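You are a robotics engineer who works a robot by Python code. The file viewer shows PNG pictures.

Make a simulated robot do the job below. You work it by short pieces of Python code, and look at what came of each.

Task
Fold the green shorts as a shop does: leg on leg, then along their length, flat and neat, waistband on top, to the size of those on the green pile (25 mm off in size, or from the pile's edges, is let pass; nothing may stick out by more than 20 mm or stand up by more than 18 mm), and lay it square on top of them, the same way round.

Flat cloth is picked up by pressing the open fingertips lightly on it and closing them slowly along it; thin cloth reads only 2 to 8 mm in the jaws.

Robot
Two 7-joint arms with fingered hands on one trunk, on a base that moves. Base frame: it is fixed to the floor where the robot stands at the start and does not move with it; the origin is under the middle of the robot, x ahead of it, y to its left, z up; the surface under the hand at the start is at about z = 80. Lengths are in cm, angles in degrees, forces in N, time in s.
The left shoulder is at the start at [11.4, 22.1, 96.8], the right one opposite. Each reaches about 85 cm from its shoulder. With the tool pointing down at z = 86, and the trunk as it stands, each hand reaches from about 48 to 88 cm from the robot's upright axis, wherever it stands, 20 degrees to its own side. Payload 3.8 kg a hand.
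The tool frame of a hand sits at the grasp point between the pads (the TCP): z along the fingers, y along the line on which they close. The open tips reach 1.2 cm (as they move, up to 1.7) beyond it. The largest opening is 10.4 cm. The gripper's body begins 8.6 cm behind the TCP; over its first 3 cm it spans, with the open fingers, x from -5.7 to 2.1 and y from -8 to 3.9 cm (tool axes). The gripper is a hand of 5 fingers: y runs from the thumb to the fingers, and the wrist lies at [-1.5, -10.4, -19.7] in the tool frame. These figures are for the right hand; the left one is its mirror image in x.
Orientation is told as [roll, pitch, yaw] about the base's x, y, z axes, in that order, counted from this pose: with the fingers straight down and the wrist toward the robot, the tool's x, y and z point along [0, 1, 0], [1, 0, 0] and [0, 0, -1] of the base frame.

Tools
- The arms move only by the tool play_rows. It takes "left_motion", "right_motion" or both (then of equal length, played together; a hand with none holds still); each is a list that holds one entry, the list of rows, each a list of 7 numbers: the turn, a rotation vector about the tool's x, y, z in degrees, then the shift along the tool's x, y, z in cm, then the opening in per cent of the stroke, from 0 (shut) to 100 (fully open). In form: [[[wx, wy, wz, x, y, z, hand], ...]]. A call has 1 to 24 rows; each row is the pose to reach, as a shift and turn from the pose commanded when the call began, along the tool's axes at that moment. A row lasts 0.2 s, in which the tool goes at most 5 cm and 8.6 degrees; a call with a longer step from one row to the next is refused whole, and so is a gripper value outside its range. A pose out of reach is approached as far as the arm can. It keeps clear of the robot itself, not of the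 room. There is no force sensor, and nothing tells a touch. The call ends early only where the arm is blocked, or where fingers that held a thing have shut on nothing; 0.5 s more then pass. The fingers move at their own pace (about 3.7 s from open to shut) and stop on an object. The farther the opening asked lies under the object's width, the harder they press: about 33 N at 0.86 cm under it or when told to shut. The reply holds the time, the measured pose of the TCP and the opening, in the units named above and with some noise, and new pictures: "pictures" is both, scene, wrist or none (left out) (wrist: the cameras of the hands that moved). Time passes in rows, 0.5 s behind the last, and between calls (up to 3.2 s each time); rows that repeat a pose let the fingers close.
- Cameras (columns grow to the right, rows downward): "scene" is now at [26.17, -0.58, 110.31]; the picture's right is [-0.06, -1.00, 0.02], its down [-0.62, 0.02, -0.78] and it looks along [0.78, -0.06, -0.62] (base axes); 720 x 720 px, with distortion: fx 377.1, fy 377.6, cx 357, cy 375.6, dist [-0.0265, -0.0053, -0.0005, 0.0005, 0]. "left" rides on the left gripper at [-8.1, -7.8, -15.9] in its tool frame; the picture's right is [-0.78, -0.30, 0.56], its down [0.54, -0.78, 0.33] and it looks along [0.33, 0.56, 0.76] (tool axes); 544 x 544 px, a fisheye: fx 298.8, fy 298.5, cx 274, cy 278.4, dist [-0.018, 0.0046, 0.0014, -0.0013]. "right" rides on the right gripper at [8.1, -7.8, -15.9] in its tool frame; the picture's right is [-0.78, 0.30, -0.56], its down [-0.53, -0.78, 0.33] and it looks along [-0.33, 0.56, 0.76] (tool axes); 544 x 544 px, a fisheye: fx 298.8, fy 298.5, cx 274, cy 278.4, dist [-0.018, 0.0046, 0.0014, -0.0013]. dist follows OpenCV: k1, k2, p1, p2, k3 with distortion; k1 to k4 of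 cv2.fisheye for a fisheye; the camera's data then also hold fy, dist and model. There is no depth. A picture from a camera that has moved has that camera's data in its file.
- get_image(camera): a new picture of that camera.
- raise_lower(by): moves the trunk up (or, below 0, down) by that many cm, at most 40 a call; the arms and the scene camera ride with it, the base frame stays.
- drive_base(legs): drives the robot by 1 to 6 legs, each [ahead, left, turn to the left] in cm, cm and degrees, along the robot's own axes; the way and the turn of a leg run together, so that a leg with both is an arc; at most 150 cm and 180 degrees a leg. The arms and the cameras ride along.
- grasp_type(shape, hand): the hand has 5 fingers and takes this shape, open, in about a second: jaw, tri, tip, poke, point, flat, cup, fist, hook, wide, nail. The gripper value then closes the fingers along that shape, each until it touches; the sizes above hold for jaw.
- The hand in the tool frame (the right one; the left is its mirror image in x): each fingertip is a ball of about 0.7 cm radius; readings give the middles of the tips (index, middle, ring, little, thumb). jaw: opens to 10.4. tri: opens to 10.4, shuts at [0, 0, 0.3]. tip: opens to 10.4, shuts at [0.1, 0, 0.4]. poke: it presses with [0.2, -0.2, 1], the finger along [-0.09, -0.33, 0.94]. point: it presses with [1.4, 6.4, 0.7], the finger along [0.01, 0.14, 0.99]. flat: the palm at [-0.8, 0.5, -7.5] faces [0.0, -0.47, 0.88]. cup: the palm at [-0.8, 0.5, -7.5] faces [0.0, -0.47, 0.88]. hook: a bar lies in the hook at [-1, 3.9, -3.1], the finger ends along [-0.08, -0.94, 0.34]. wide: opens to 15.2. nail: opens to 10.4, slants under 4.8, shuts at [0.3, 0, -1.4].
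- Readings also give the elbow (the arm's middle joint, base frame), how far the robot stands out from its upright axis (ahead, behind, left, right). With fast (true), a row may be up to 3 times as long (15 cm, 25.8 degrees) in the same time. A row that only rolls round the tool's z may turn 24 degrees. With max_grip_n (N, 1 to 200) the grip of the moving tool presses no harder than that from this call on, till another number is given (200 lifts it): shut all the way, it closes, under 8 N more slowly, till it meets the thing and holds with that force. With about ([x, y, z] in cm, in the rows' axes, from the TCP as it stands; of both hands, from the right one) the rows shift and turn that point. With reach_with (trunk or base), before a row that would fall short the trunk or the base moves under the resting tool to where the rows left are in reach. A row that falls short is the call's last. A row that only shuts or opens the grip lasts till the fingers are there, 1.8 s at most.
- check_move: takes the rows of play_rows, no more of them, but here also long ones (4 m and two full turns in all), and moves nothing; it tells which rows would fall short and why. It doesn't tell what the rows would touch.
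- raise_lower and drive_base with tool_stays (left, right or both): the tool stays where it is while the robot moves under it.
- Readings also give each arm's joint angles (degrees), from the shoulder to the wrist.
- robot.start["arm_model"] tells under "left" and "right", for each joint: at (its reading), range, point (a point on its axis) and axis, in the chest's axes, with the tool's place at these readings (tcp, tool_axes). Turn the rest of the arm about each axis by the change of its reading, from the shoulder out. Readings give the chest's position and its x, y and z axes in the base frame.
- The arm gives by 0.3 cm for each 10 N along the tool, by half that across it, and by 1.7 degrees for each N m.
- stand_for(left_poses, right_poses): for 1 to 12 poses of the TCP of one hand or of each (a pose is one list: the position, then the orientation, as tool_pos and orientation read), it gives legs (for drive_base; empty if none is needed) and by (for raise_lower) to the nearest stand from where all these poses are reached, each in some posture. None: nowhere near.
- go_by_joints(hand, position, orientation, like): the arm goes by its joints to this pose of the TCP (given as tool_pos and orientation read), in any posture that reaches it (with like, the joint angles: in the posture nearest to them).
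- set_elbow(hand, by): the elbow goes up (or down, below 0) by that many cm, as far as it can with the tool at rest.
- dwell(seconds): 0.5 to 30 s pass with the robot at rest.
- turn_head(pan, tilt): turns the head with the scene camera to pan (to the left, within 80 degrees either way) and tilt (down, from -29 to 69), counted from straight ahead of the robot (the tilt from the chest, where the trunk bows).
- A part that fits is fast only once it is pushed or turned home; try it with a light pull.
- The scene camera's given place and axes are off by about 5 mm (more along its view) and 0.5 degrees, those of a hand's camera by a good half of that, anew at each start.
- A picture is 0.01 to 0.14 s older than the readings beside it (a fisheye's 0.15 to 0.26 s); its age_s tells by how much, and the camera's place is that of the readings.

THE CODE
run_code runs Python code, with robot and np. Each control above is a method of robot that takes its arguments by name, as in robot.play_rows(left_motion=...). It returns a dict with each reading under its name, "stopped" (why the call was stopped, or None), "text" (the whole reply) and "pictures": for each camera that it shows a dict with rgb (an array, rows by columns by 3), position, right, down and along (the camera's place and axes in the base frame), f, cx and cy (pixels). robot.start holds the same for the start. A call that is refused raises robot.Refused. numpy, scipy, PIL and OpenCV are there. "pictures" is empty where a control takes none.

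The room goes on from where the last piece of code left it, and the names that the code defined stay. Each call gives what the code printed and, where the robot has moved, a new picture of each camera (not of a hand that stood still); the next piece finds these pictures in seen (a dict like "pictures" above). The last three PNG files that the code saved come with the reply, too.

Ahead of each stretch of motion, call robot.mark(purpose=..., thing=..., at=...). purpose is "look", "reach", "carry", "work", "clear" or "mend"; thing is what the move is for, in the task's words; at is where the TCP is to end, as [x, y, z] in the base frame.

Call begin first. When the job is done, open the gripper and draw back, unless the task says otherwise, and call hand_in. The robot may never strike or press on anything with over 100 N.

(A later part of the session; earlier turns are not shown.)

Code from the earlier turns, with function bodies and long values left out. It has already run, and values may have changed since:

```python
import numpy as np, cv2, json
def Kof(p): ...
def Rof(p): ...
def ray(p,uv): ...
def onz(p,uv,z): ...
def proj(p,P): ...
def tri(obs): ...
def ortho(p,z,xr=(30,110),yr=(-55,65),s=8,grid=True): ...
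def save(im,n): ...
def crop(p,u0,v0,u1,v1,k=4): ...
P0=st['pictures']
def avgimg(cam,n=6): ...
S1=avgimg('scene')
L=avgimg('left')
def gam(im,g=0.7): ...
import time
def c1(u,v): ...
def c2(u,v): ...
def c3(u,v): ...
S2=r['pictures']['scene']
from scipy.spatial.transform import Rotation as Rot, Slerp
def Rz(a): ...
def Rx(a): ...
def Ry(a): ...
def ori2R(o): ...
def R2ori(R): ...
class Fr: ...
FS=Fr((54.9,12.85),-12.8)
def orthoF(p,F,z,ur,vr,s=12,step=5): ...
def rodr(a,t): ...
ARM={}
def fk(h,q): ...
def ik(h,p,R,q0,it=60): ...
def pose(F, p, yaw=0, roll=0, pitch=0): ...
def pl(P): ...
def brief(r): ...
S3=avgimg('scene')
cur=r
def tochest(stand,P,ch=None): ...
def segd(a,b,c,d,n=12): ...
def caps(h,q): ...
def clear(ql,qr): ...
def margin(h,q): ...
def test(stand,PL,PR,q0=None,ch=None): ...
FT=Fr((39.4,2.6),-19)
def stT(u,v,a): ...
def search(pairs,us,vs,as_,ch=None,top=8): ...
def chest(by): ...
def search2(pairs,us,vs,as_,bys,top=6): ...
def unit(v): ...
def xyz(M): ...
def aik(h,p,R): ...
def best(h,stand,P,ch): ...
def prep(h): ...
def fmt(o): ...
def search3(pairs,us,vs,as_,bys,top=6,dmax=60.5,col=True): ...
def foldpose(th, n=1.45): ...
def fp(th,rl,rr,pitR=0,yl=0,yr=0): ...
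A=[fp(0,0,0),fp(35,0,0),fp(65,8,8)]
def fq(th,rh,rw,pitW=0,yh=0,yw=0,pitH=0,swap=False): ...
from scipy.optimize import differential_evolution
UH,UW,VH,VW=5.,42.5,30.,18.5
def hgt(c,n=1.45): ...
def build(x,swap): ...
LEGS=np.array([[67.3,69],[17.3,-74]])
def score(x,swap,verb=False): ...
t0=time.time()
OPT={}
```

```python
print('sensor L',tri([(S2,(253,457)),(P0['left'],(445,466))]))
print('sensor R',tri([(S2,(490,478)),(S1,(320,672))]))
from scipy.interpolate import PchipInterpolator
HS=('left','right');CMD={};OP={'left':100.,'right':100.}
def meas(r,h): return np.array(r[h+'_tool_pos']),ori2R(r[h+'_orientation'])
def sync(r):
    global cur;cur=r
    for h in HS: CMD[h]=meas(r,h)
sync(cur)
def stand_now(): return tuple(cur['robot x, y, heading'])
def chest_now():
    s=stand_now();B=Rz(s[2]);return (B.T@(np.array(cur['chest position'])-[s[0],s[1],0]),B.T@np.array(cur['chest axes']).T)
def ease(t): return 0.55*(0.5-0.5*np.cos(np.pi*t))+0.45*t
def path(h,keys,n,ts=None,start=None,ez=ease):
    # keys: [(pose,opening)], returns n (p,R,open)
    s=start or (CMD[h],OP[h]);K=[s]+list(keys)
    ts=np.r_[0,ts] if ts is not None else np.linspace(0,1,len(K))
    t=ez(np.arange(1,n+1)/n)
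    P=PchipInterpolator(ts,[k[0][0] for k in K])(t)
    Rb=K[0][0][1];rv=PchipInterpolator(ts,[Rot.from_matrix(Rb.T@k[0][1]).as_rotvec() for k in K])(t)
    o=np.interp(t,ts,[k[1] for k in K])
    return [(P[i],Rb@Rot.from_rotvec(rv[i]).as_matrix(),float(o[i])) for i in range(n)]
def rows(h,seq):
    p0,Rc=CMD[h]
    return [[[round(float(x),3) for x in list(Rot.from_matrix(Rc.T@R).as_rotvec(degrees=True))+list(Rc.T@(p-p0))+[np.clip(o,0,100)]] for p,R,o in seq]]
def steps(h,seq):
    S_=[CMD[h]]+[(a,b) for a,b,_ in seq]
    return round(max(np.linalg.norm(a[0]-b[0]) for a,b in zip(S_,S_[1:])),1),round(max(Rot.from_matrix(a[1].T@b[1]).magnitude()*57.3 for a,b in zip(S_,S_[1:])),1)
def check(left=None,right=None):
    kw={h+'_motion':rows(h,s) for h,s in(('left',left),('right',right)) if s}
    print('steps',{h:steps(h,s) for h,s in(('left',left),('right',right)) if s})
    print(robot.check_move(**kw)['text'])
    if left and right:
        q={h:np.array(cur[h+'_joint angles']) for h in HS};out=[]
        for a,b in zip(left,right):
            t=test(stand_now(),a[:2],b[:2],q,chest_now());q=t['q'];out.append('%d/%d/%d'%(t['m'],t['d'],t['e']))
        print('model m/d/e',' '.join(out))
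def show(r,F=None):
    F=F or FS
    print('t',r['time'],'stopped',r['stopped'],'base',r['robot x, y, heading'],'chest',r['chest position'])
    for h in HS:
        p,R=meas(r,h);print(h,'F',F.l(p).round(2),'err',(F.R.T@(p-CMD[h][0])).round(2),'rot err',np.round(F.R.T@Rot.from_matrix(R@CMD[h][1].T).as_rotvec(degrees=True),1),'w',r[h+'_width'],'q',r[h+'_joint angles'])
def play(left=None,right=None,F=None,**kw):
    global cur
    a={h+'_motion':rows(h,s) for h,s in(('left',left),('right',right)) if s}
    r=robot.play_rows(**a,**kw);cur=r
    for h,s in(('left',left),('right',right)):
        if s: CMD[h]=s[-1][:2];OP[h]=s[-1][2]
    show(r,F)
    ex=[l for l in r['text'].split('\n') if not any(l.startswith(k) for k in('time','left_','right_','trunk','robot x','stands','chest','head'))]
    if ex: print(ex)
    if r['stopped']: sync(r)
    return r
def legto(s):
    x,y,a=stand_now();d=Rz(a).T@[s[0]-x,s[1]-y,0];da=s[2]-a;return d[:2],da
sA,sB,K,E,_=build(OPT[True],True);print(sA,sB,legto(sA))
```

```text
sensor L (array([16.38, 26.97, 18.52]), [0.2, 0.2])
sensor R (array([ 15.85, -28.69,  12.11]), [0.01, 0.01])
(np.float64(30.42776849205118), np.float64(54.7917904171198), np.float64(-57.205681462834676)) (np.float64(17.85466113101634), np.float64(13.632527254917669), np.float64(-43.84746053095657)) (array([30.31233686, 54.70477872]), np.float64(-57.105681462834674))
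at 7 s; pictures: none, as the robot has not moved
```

```python
def arc(s):
    d,da=legto(s);t=np.radians(da)
    if abs(t)<1e-4: return [float(d[0]),float(d[1]),0.]
    V=np.array([[np.sin(t),-(1-np.cos(t))],[1-np.cos(t),np.sin(t)]])/t
    w=np.linalg.solve(V,d);return [round(float(w[0]),2),round(float(w[1]),2),round(float(da),2)]
sA=stT(-25,46,-38);print(sA,arc(sA))
robot.mark(purpose="reach",thing="green shorts",at=list(FS.w([5,30,81.5]).round(1)))
r=robot.drive_base(legs=[arc(sA)]);sync(r);show(r)
r=robot.grasp_type(shape='tri',hand='right');sync(r);print(r['text'])
```

```text
(np.float64(30.738170715046287), np.float64(54.233058338997495), -57) [1.18, 64.83, -56.9]
t 10.8 stopped None base [29.95, 54.0, -56.2] chest [31.16, 51.94, 111.9]
left F [ 16.34  17.61 104.87] err [0. 0. 0.] rot err [0. 0. 0.] w 10.36 q [132.3, 70.1, -99.2, 125.1, 80.7, -79.5, 55.7]
right F [ -7.83 -16.65 101.16] err [0. 0. 0.] rot err [0. 0. 0.] w 10.36 q [111.6, 60.0, -85.9, 114.8, -109.4, 79.5, -123.5]
time: 11.7
left_tool_pos: [74.84, 26.46, 104.87]
left_orientation: [0.0, 0.2, -56.5]
left_width: 10.36
left_shape: jaw
left_fingertips: [[-0.58, 5.79, 0.28], [1.13, 5.93, 0.47], [2.82, 6.06, -0.02], [4.29, 5.72, -1.9], [-0.05, -5.92, 0.25]]
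left_joint angles: [132.3, 70.1, -99.2, 125.1, 80.7, -79.5, 55.7]
left_elbow: [79.9, 66.69, 117.49]
right_tool_pos: [43.7, -1.56, 101.21]
right_orientation: [-0.1, 0.4, -56.6]
right_width: 10.21
right_shape: tri
right_fingertips: [[0.91, 5.87, 0.33], [-0.87, 5.81, 0.4], [-2.66, -0.82, -4.96], [-3.66, -1.0, -5.6], [0.02, -5.95, 0.21]]
right_joint angles: [111.6, 60.0, -85.9, 114.8, -109.4, 79.5, -123.5]
right_elbow: [4.6, 9.29, 114.69]
trunk travel left (down, up): [-19.3, 26.3]
robot x, y, heading: [29.97, 54.02, -56.2]
stands out: [61.0, 34.0, 56.0, 53.0]
chest position: [31.25, 52.04, 111.9]
chest axes: [[0.5472, -0.8172, -0.1809], [0.8309, 0.5564, -0.0001], [0.1007, -0.1503, 0.9835]]
head pan, tilt: [12.1, 32.0]
at 12 s; pictures: scene, right, left
```

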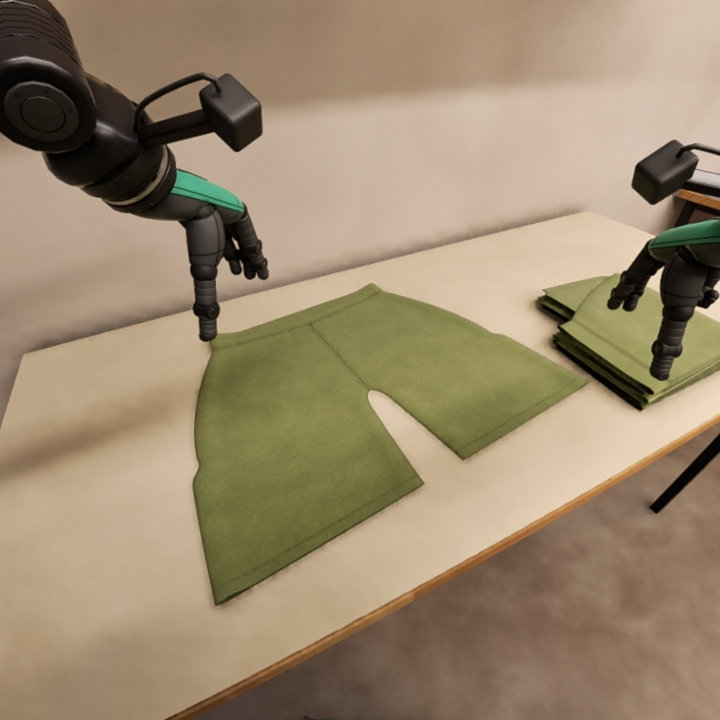

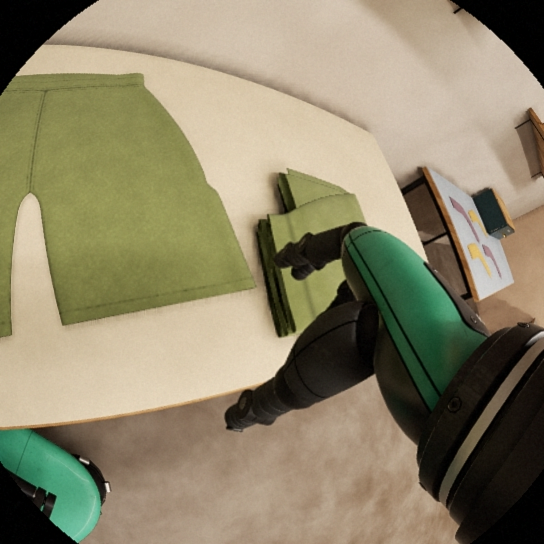

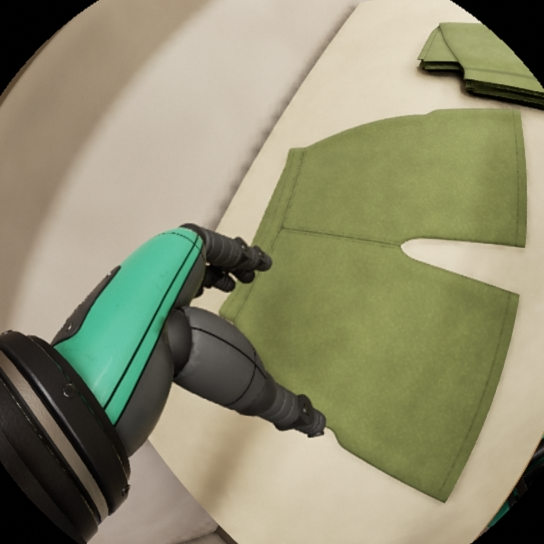

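```python
S4=avgimg('scene');L4=avgimg('left');R4=avgimg('right')
save(orthoF(S4,FS,80.4,(-5,55),(-40,40)),'c1.png');save(orthoF(L4,FS,80.4,(-5,55),(-40,40)),'c2.png')
def T3(n,obs): X,e=tri(obs);print(n,FS.l(X).round(2),e)
T3('Louter',[(S4,(215,606)),(L4,(445,502)),(S3,(195,364))])
T3('Linner',[(S4,(424,484)),(L4,(519,294)),(S3,(328,409)),(L,(387,296))])
T3('Rinner',[(S4,(463,460)),(L4,(526,247)),(S3,(369,424)),(R4,(62,325))])
T3('Router',[(S4,(589,380)),(L4,(520,110)),(S3,(566,487)),(R4,(255,288))])
T3('crotch',[(S4,(370,390)),(L4,(401,244)),(S3,(391,347)),(R4,(30,192))])
T3('seam top',[(S4,(311,323)),(L4,(283,229)),(S3,(428,290)),(R4,(45,90))])
T3('waistR',[(S4,(372,283)),(L4,(290,149)),(S3,(519,290)),(R4,(142,73))])
T3('waistL',[(L4,(220,314)),(S3,(363,260)),(L,(261,139))])
save(crop(S4,150,260,480,620,3),'c3.png')
```

```text
Louter [-0.21 31.69 81.36] [0.17, 0.17, 0.29]
Linner [-0.34  3.73 80.85] [0.27, 0.33, 0.26, 0.38]
Rinner [-0.43 -3.14 80.72] [0.24, 0.53, 0.35, 0.2]
Router [ -0.73 -30.8   81.32] [0.4, 0.39, 0.3, 0.16]
crotch [1.823e+01 7.000e-02 8.096e+01] [0.31, 0.29, 0.21, 0.28]
seam top [41.08 -0.14 80.94] [0.38, 0.53, 0.25, 0.24]
waistR [ 47.   -19.29  81.61] [0.42, 0.26, 0.32, 0.51]
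waistL [46.79 18.68 82.5 ] [0.68, 0.38, 0.34]
at 12 s; pictures: c1.png, c2.png, c3.png
```

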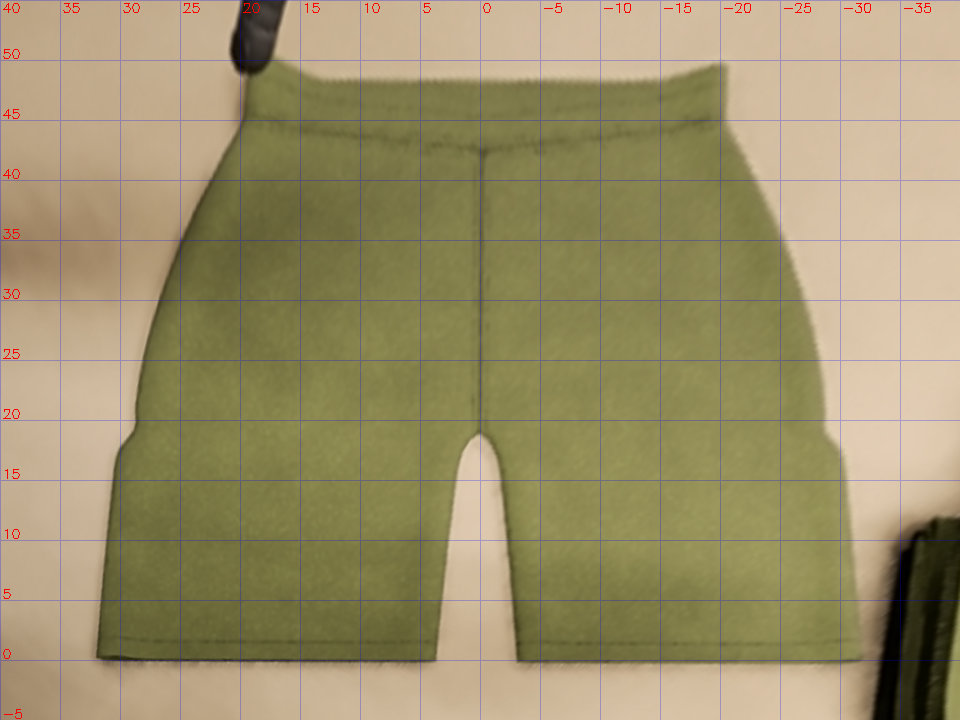

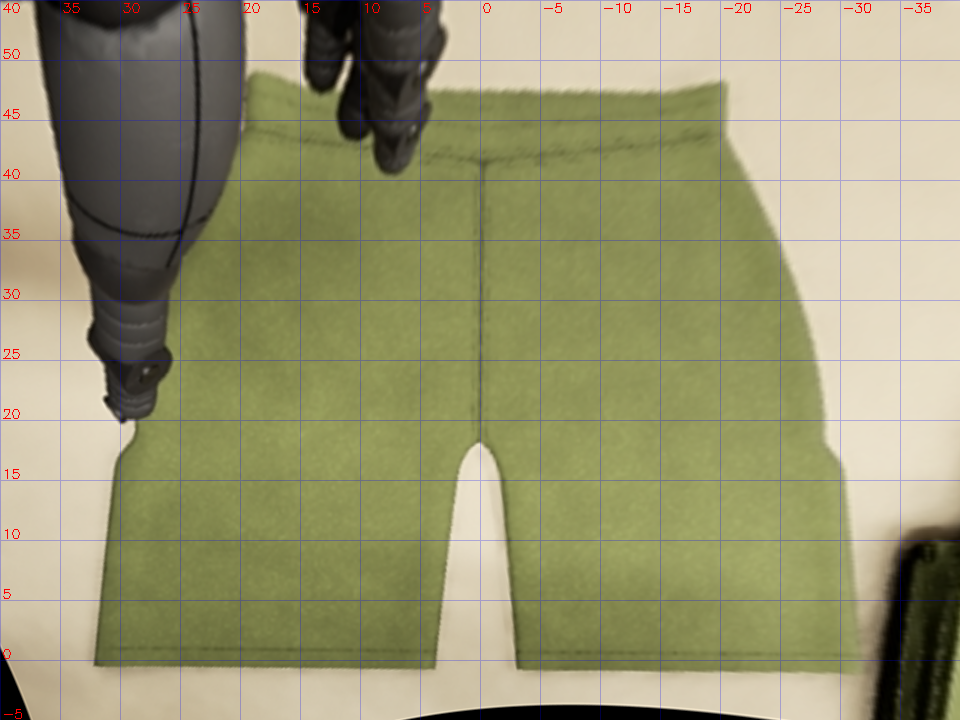

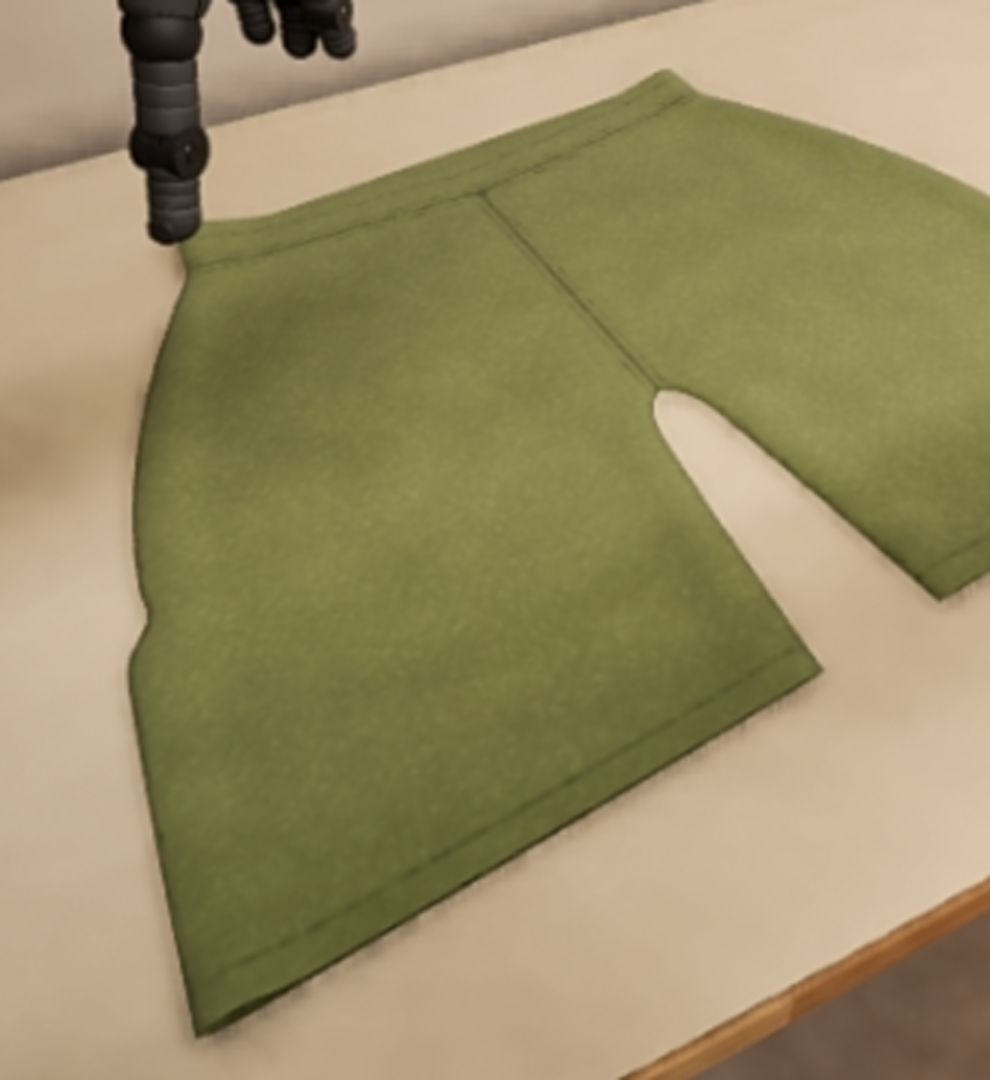

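```python
GW=np.array([42.4,18.5]);GH=np.array([4.1,29.6]);YW=-20;YH=-3
sl=path('left',[((pose(FS,[36,18.3,95],yaw=-26)),65),(pose(FS,[*GW,85],yaw=YW),50)],20,ts=[0.6,1])
sr=path('right',[((pose(FS,[3,14,95],yaw=-18)),65),(pose(FS,[*GH,85],yaw=YH),50)],20,ts=[0.6,1])
check(sl,sr)
```

```text
steps {'left': (np.float64(2.3), 1.8), 'right': (np.float64(3.4), 2.7)}
every row is in reach
left fingertips at the last pose, as now bent (base frame): [[104.8, 17.8, 84.7], [105.8, 19.2, 84.6], [106.8, 20.6, 85.0], [107.4, 22.0, 86.9], [95.3, 24.7, 84.8]]
right fingertips at the last pose, as now bent (base frame): [[71.2, 40.1, 84.7], [70.9, 38.3, 84.6], [63.9, 38.5, 90.0], [63.4, 37.5, 90.5], [59.7, 42.4, 84.8]]
model m/d/e 20/19/18 22/17/18 24/16/17 24/15/15 24/14/13 23/14/12 23/14/10 23/16/9 23/17/7 24/17/6 25/17/6 25/14/5 26/12/5 28/9/5 26/8/5 23/6/5 20/5/6 18/4/6 16/4/6 14/3/6
at 12 s; pictures: scene
```

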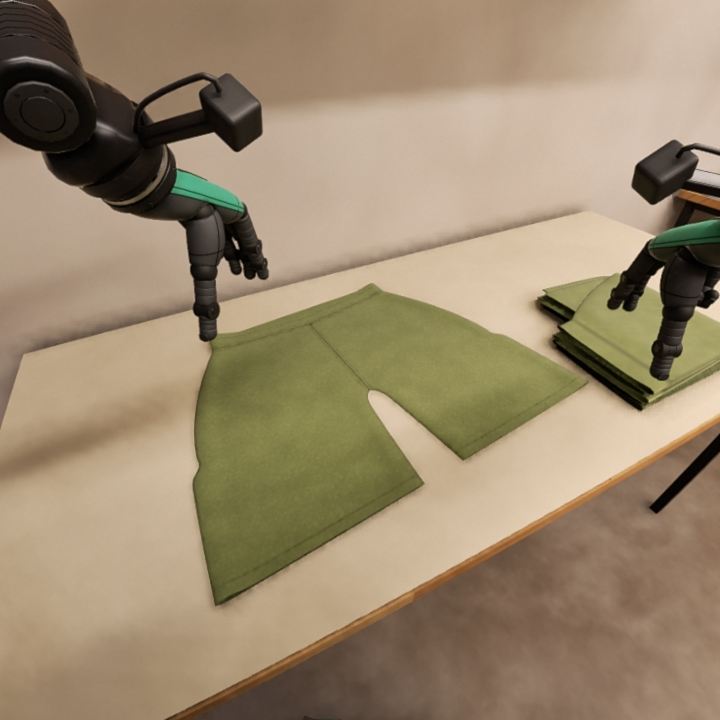

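```python
robot.mark(purpose="reach",thing="green shorts, left waist corner and left hem corner",at=list(FS.w([*GH,82]).round(1)))
r=robot.grasp_type(shape='tri',hand='left');sync(r)
sl=path('left',[((pose(FS,[36,18.3,95],yaw=-26)),65),(pose(FS,[*GW,85],yaw=YW),50)],20,ts=[0.6,1])
sr=path('right',[((pose(FS,[3,14,95],yaw=-18)),65),(pose(FS,[*GH,85],yaw=YH),50)],20,ts=[0.6,1])
r=play(sl,sr)
def tips(r,h,F=None):
    p,R=meas(r,h);return (F or FS).l(p+np.array(r[h+'_fingertips'])@R.T).round(2)
for h in HS: print(h,r[h+'_fingertips'],tips(r,h)[[0,1,4]].tolist())
```

```text
t 17.3 stopped None base [29.97, 54.02, -56.2] chest [31.25, 52.03, 111.91]
left F [42.39 18.47 85.  ] err [-0.01 -0.03 -0.  ] rot err [-0.1  0.1  0. ] w 5.22 q [107.3, 56.3, -111.2, 76.2, 66.8, -50.9, 56.1]
right F [ 4.09 29.61 85.02] err [-0.01  0.01  0.02] rot err [-0.  -0.1 -0.2] w 5.14 q [90.9, -4.8, -95.8, 109.3, -136.8, 79.5, -101.5]
["left joints allow a turn about the tool's z of: [70.0, -80.0]", "right joints allow a turn about the tool's z of: [50.0, -50.0]"]
left [[-0.88, 3.32, 0.37], [0.9, 3.37, 0.39], [2.49, -0.7, -5.57], [3.54, -0.73, -6.19], [0.0, -3.44, 0.33]] [[45.21, 16.51, 84.63], [45.86, 18.16, 84.6], [39.16, 19.65, 84.68]]
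right [[0.78, 3.27, 0.43], [-0.9, 3.29, 0.38], [-2.44, -0.65, -5.44], [-3.59, -0.8, -6.27], [0.0, -3.34, 0.34]] [[7.4, 30.21, 84.6], [7.33, 28.53, 84.65], [0.76, 29.8, 84.67]]
at 17 s; pictures: scene, right, left
```

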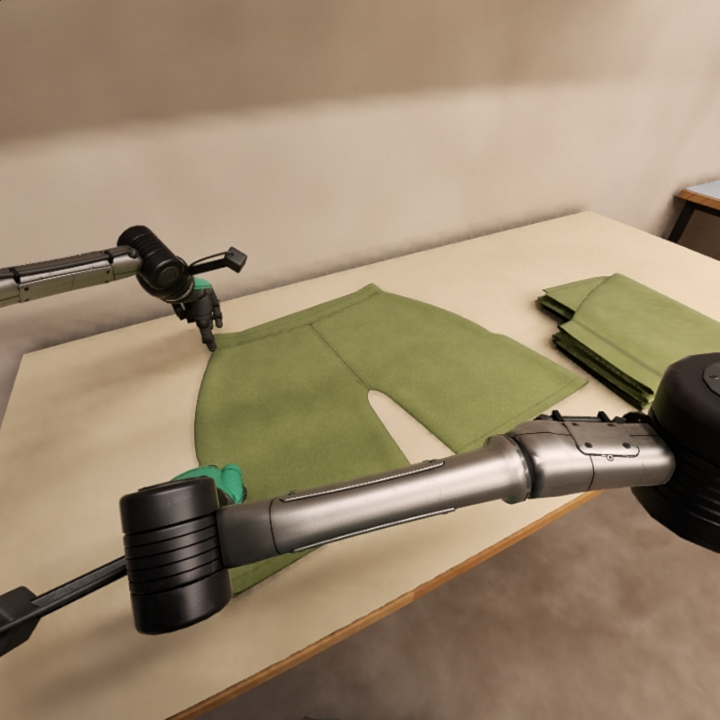

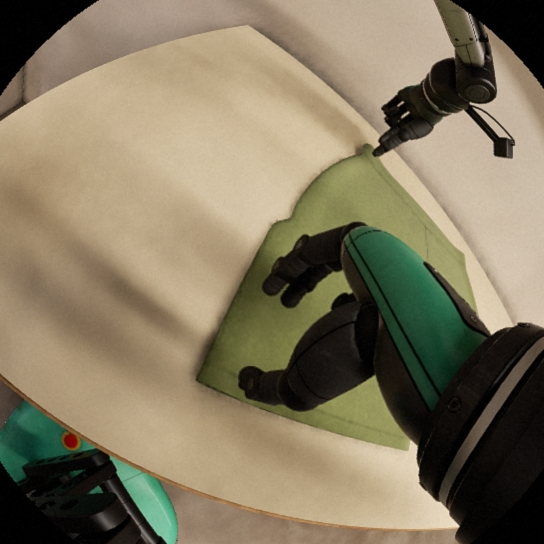

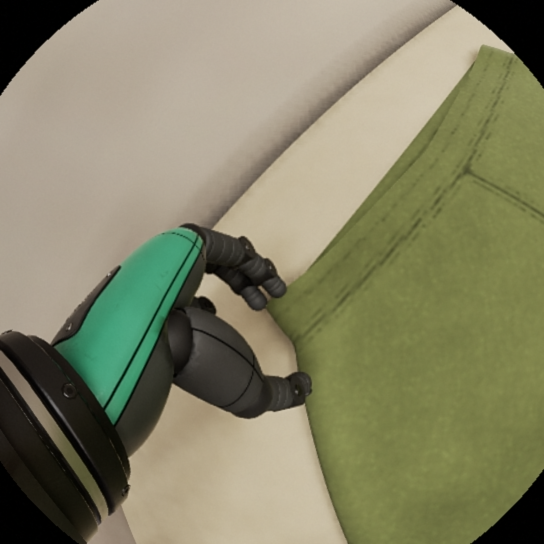

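```python
L5=avgimg('left',4);R5=avgimg('right',4)
def dots(im,pts,ur,vr,s,col=(255,0,0)):
    for p in pts: cv2.circle(im,(int((vr[1]-p[1])*s),int((ur[1]-p[0])*s)),int(0.7*s),col,1)
    return im
a=dots(orthoF(L5,FS,81.3,(28,52),(8,32),s=25),tips(cur,'left')[[0,1,4]],(28,52),(8,32),25)
b=dots(orthoF(R5,FS,81.0,(-6,18),(18,42),s=25),tips(cur,'right')[[0,1,4]],(-6,18),(18,42),25)
save(np.hstack([a,b]),'c1.png')
T3('Louter',[(L4,(445,502)),(R5,(196,380))])
T3('band L',[(L5,(295,343)),(L4,(233,324))])
T3('seam top',[(L5,(467,172)),(L4,(283,229)),(R4,(45,90))])
T3('waistL',[(L5,(267,308)),(L4,(220,314)),(R5,(367,144))])
```

```text
Louter [-0.17 31.88 81.24] [0.25, 0.25]
band L [43.68 19.68 80.4 ] [0.35, 0.35]
seam top [40.71 -0.14 80.83] [0.12, 0.32, 0.29]
waistL [46.92 18.95 81.63] [0.12, 0.21, 0.1]
at 17 s; pictures: c1.png
```

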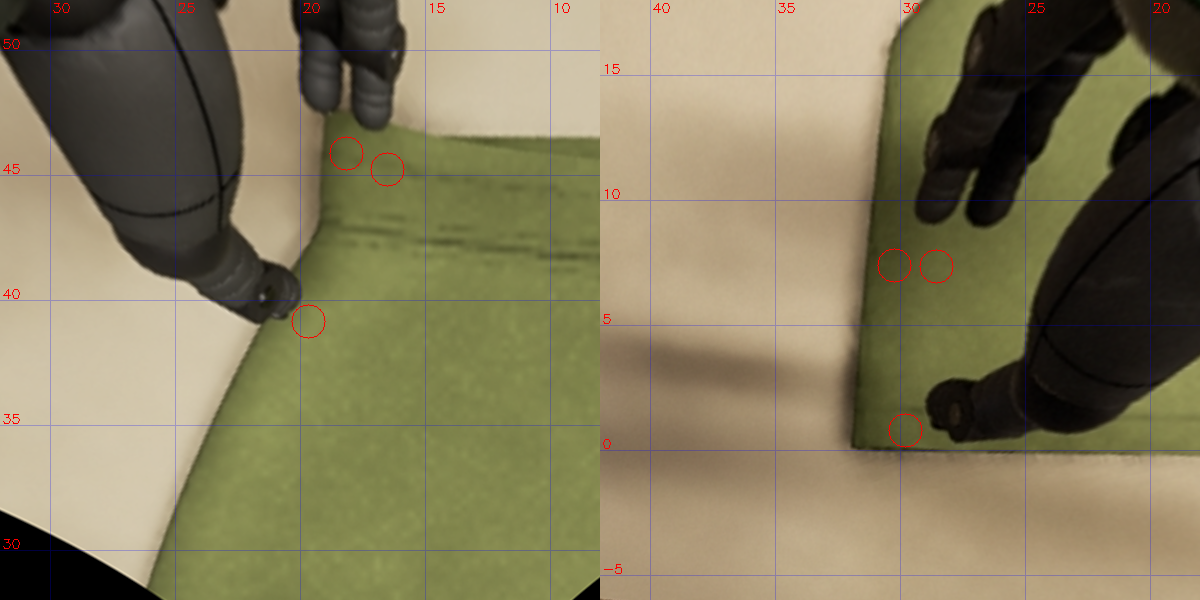

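```python
GW=np.array([42.1,18.5]);GH=np.array([4.6,29.7])
r=play(path('left',[(pose(FS,[*GW,81.8],yaw=YW),50)],5),path('right',[(pose(FS,[*GH,81.8],yaw=YH),50)],5),pictures='none')
for h in HS: print(h,r[h+'_fingertips'])
r=play(path('left',[(pose(FS,[*GW,81.45],yaw=YW),50)],2),path('right',[(pose(FS,[*GH,81.45],yaw=YH),50)],2),pictures='none')
for h in HS: print(h,r[h+'_fingertips'])
```

```text
t 18.8 stopped None base [29.97, 54.02, -56.2] chest [31.26, 52.04, 111.96]
left F [42.09 18.48 81.78] err [-0.01 -0.02 -0.02] rot err [-0.1  0.3  0. ] w 5.22 q [104.0, 55.3, -112.2, 75.2, 64.6, -47.6, 58.9]
right F [ 4.62 29.65 81.83] err [ 0.02 -0.05  0.03] rot err [-0.   0.  -0.2] w 5.14 q [81.4, -4.5, -95.5, 106.5, -144.7, 80.3, -106.0]
["left joints allow a turn about the tool's z of: [70.0, -80.0]", "right joints allow a turn about the tool's z of: [50.0, -50.0]"]
left [[-0.88, 3.32, 0.37], [0.9, 3.37, 0.39], [2.49, -0.7, -5.57], [3.54, -0.73, -6.19], [0.0, -3.44, 0.33]]
right [[0.78, 3.27, 0.43], [-0.9, 3.29, 0.38], [-2.44, -0.65, -5.44], [-3.59, -0.8, -6.27], [0.0, -3.34, 0.34]]
t 19.7 stopped None base [29.96, 54.02, -56.2] chest [31.27, 52.02, 111.86]
left F [42.04 18.47 81.43] err [-0.06 -0.03 -0.02] rot err [-0.1  0.3  0. ] w 5.25 q [103.9, 55.4, -112.3, 75.4, 64.3, -47.4, 59.3]
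right F [ 4.63 29.66 81.45] err [ 0.03 -0.04  0.  ] rot err [-0.   0.  -0.2] w 5.14 q [77.7, -4.3, -93.8, 106.2, -147.3, 81.8, -108.6]
["left joints allow a turn about the tool's z of: [70.0, -80.0]", "right joints allow a turn about the tool's z of: [50.0, -50.0]"]
left [[-0.88, 3.32, 0.37], [0.9, 3.37, 0.39], [2.49, -0.7, -5.57], [3.54, -0.73, -6.19], [0.0, -3.44, 0.33]]
right [[0.78, 3.27, 0.43], [-0.9, 3.29, 0.38], [-2.44, -0.65, -5.44], [-3.59, -0.8, -6.27], [0.0, -3.34, 0.34]]
at 20 s; pictures: scene, right, left
```

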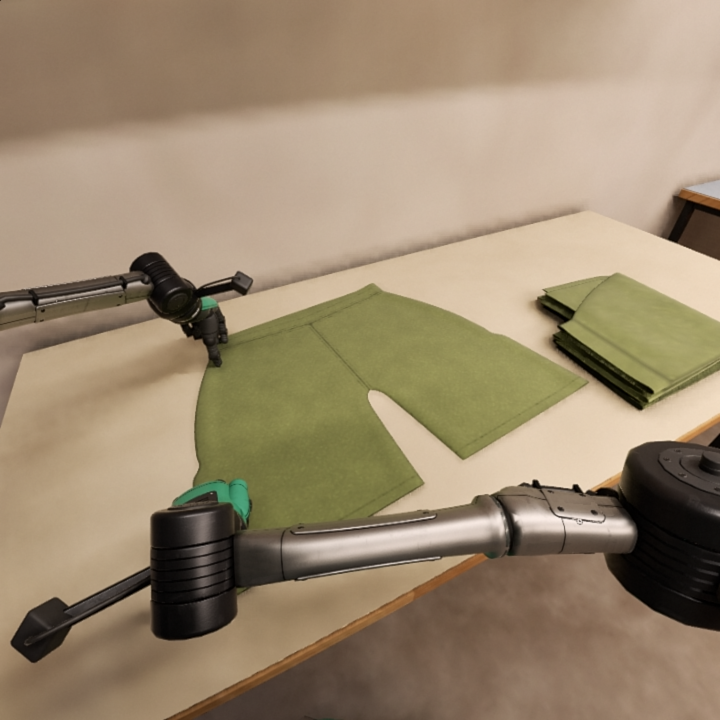

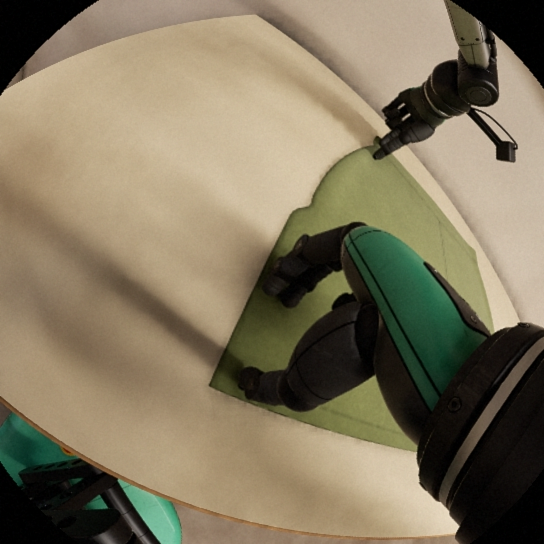

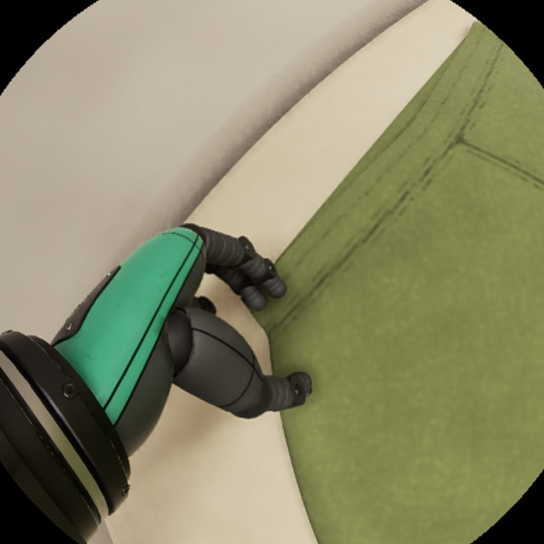

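```python
r=play(path('left',[(pose(FS,[*GW,81.15],yaw=YW),50)],1),path('right',[(pose(FS,[*GH,81.1],yaw=YH),50)],1),pictures='none')
for h in HS: print(h,r[h+'_fingertips'],r[h+'_elbow'])
```

```text
t 20.1 stopped None base [29.97, 54.02, -56.2] chest [31.23, 52.04, 111.88]
left F [42.08 18.47 81.29] err [-0.02 -0.03  0.14] rot err [-0.2  0.2  0. ] w 5.22 q [103.6, 55.2, -112.3, 75.1, 64.2, -47.1, 59.4]
right F [ 4.6  29.72 81.24] err [0.   0.02 0.14] rot err [-0.  -0.1 -0.2] w 5.14 q [77.6, -4.2, -94.2, 106.1, -147.6, 81.5, -108.4]
["left joints allow a turn about the tool's z of: [70.0, -80.0]", "right joints allow a turn about the tool's z of: [50.0, -50.0]"]
left [[-0.88, 3.32, 0.37], [0.9, 3.37, 0.39], [2.49, -0.7, -5.57], [3.54, -0.73, -6.19], [0.0, -3.44, 0.33]] [80.99, 57.79, 111.1]
right [[0.78, 3.27, 0.43], [-0.9, 3.29, 0.38], [-2.44, -0.65, -5.44], [-3.59, -0.8, -6.27], [0.0, -3.3, 0.33]] [34.1, 17.21, 99.8]
at 20 s; pictures: scene
```

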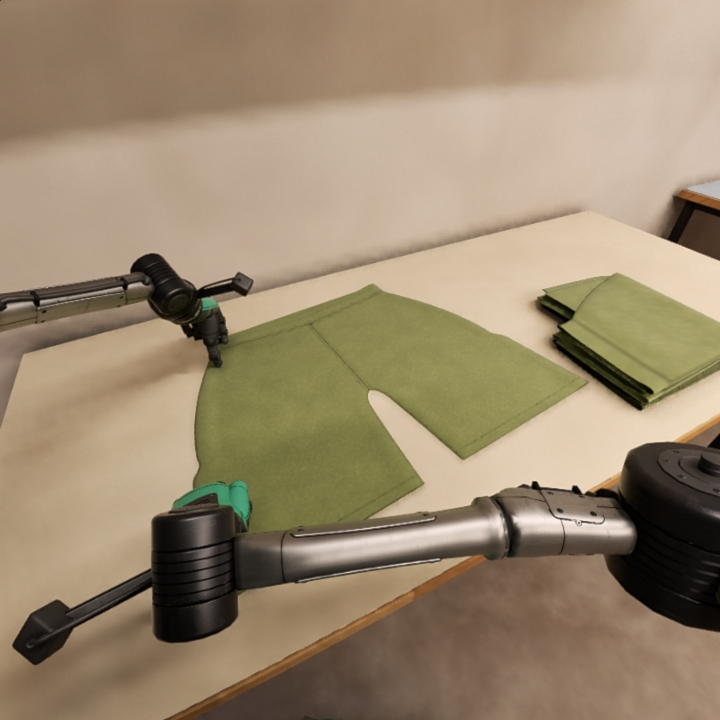

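```python
def tcp_from_cam(h):
    q=robot.get_image(camera=h)
    p=q['pictures'][h] if 'pictures' in q else q
    return q,p
for h in HS:
    q,p=tcp_from_cam(h);print(list(q.keys()))
    R=meas(cur,h)[1];print(h,FS.l(p['position']-R@[-8.1 if h=='left' else 8.1,-7.8,-15.9]).round(2), FS.l((L5 if h=='left' else R5)['position']-R@[-8.1 if h=='left' else 8.1,-7.8,-15.9]).round(2))
def zoom(n='c1.png',k=3):
    global Lc,Rc_
    Lc=avgimg('left',4);Rc_=avgimg('right',4)
    save(np.hstack([gam(crop(Lc,190,230,390,460,k)),gam(crop(Rc_,160,230,360,460,k))]),n)
zoom()
```

```text
['stopped', 'text', 'taken', 'pictures']
left [42.05 18.53 81.33] [42.36 18.5  85.02]
['stopped', 'text', 'taken', 'pictures']
right [ 4.62 29.71 81.22] [ 4.14 29.6  85.01]
at 20 s; pictures: c1.png
```

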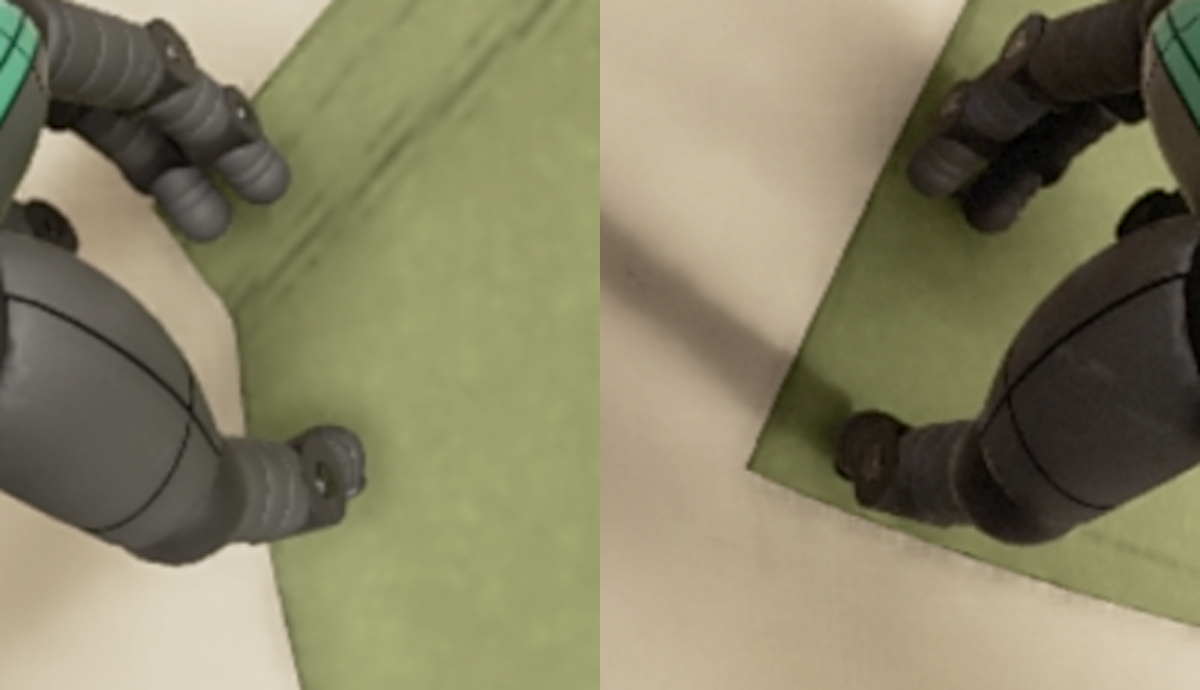

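```python
robot.mark(purpose="work",thing="green shorts: pinch the left corners",at=list(FS.w([GH[0]+2.3,GH[1],81.1]).round(1)))
dW=-(Rz(YW)@[1,0,0])[:2];dH=(Rz(YH)@[1,0,0])[:2]
lin=lambda t:t
def cl(G,d,z,yaw,o): return (pose(FS,[*(G+d*min(2.3,(50-o)*0.0515)),z],yaw=yaw),o)
r=play(path('left',[cl(GW,dW,81.15,YW,22)],8,ez=lin),path('right',[cl(GH,dH,81.1,YH,22)],8,ez=lin),pictures='none')
zoom()
```

```text
t 22.2 stopped None base [29.97, 54.01, -56.2] chest [31.28, 52.02, 111.86]
left F [40.81 18.95 81.12] err [ 0.06 -0.04 -0.03] rot err [-0.2  0.2  0. ] w 2.11 q [104.0, 57.5, -112.3, 79.7, 61.6, -48.3, 62.1]
right F [ 6.06 29.55 81.08] err [ 0.02 -0.08 -0.02] rot err [-0.   0.  -0.2] w 2.11 q [77.9, -5.4, -93.8, 102.8, -146.7, 79.9, -109.8]
["left joints allow a turn about the tool's z of: [80.0, -90.0]", "right joints allow a turn about the tool's z of: [50.0, -50.0]"]
at 22 s; pictures: scene, right, left, c1.png
```

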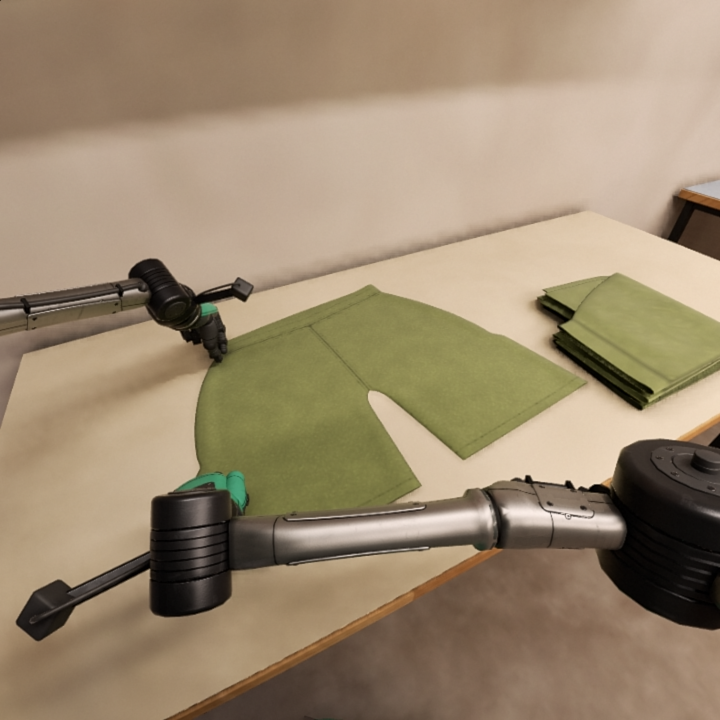

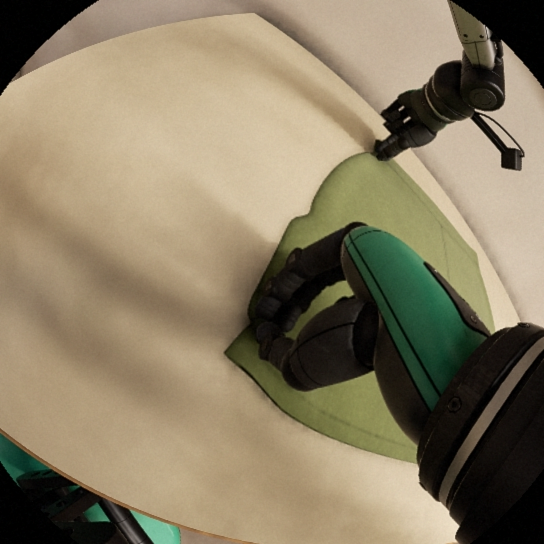

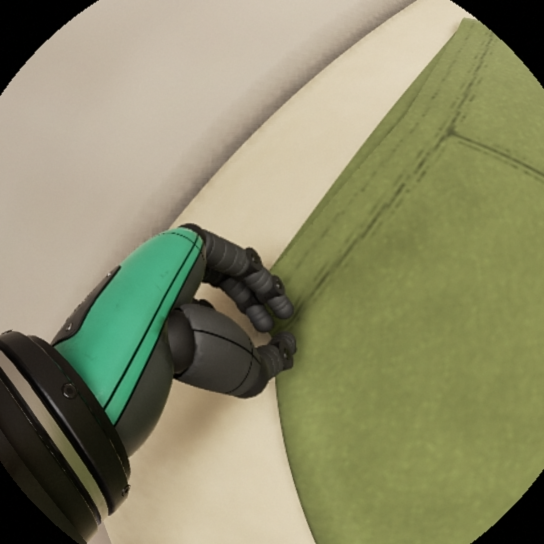

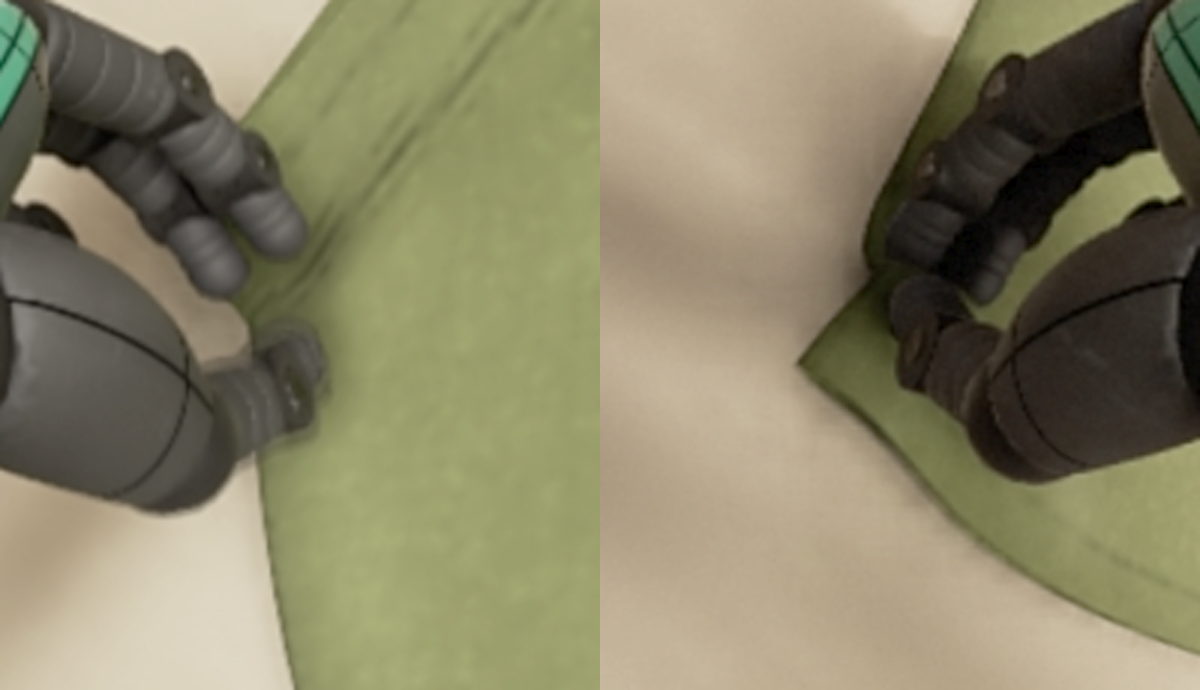

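```python
Lc=avgimg('left',3);Rc_=avgimg('right',3);Sc=avgimg('scene',4)
save(np.hstack([gam(crop(Lc,230,270,340,400,6),0.6),gam(crop(Rc_,205,270,315,400,6),0.5)]),'c1.png')
save(np.hstack([gam(crop(Sc,170,300,270,400,6),0.6),gam(crop(Rc_,330,100,430,200,6),0.6)]),'c2.png')
for h in HS: print(h,cur[h+'_fingertips'],tips(cur,h)[[0,1,4]].tolist())
save(orthoF(Sc,FS,80.4,(-5,55),(-40,40)),'c3.png')
```

```text
left [[-0.79, 1.53, 0.27], [0.85, 1.54, 0.2], [2.58, -0.74, -5.79], [3.6, -0.8, -6.48], [-0.17, -0.69, 0.05]] [[41.97, 17.68, 80.85], [42.54, 19.22, 80.91], [40.1, 19.03, 81.07]]
right [[0.78, 1.17, 0.17], [-0.87, 1.24, -0.02], [-2.49, -0.72, -5.75], [-3.58, -0.82, -6.43], [0.13, -0.32, -0.25]] [[7.28, 30.26, 80.91], [7.25, 28.61, 81.1], [5.75, 29.7, 81.33]]
at 23 s; pictures: c1.png, c2.png, c3.png
```

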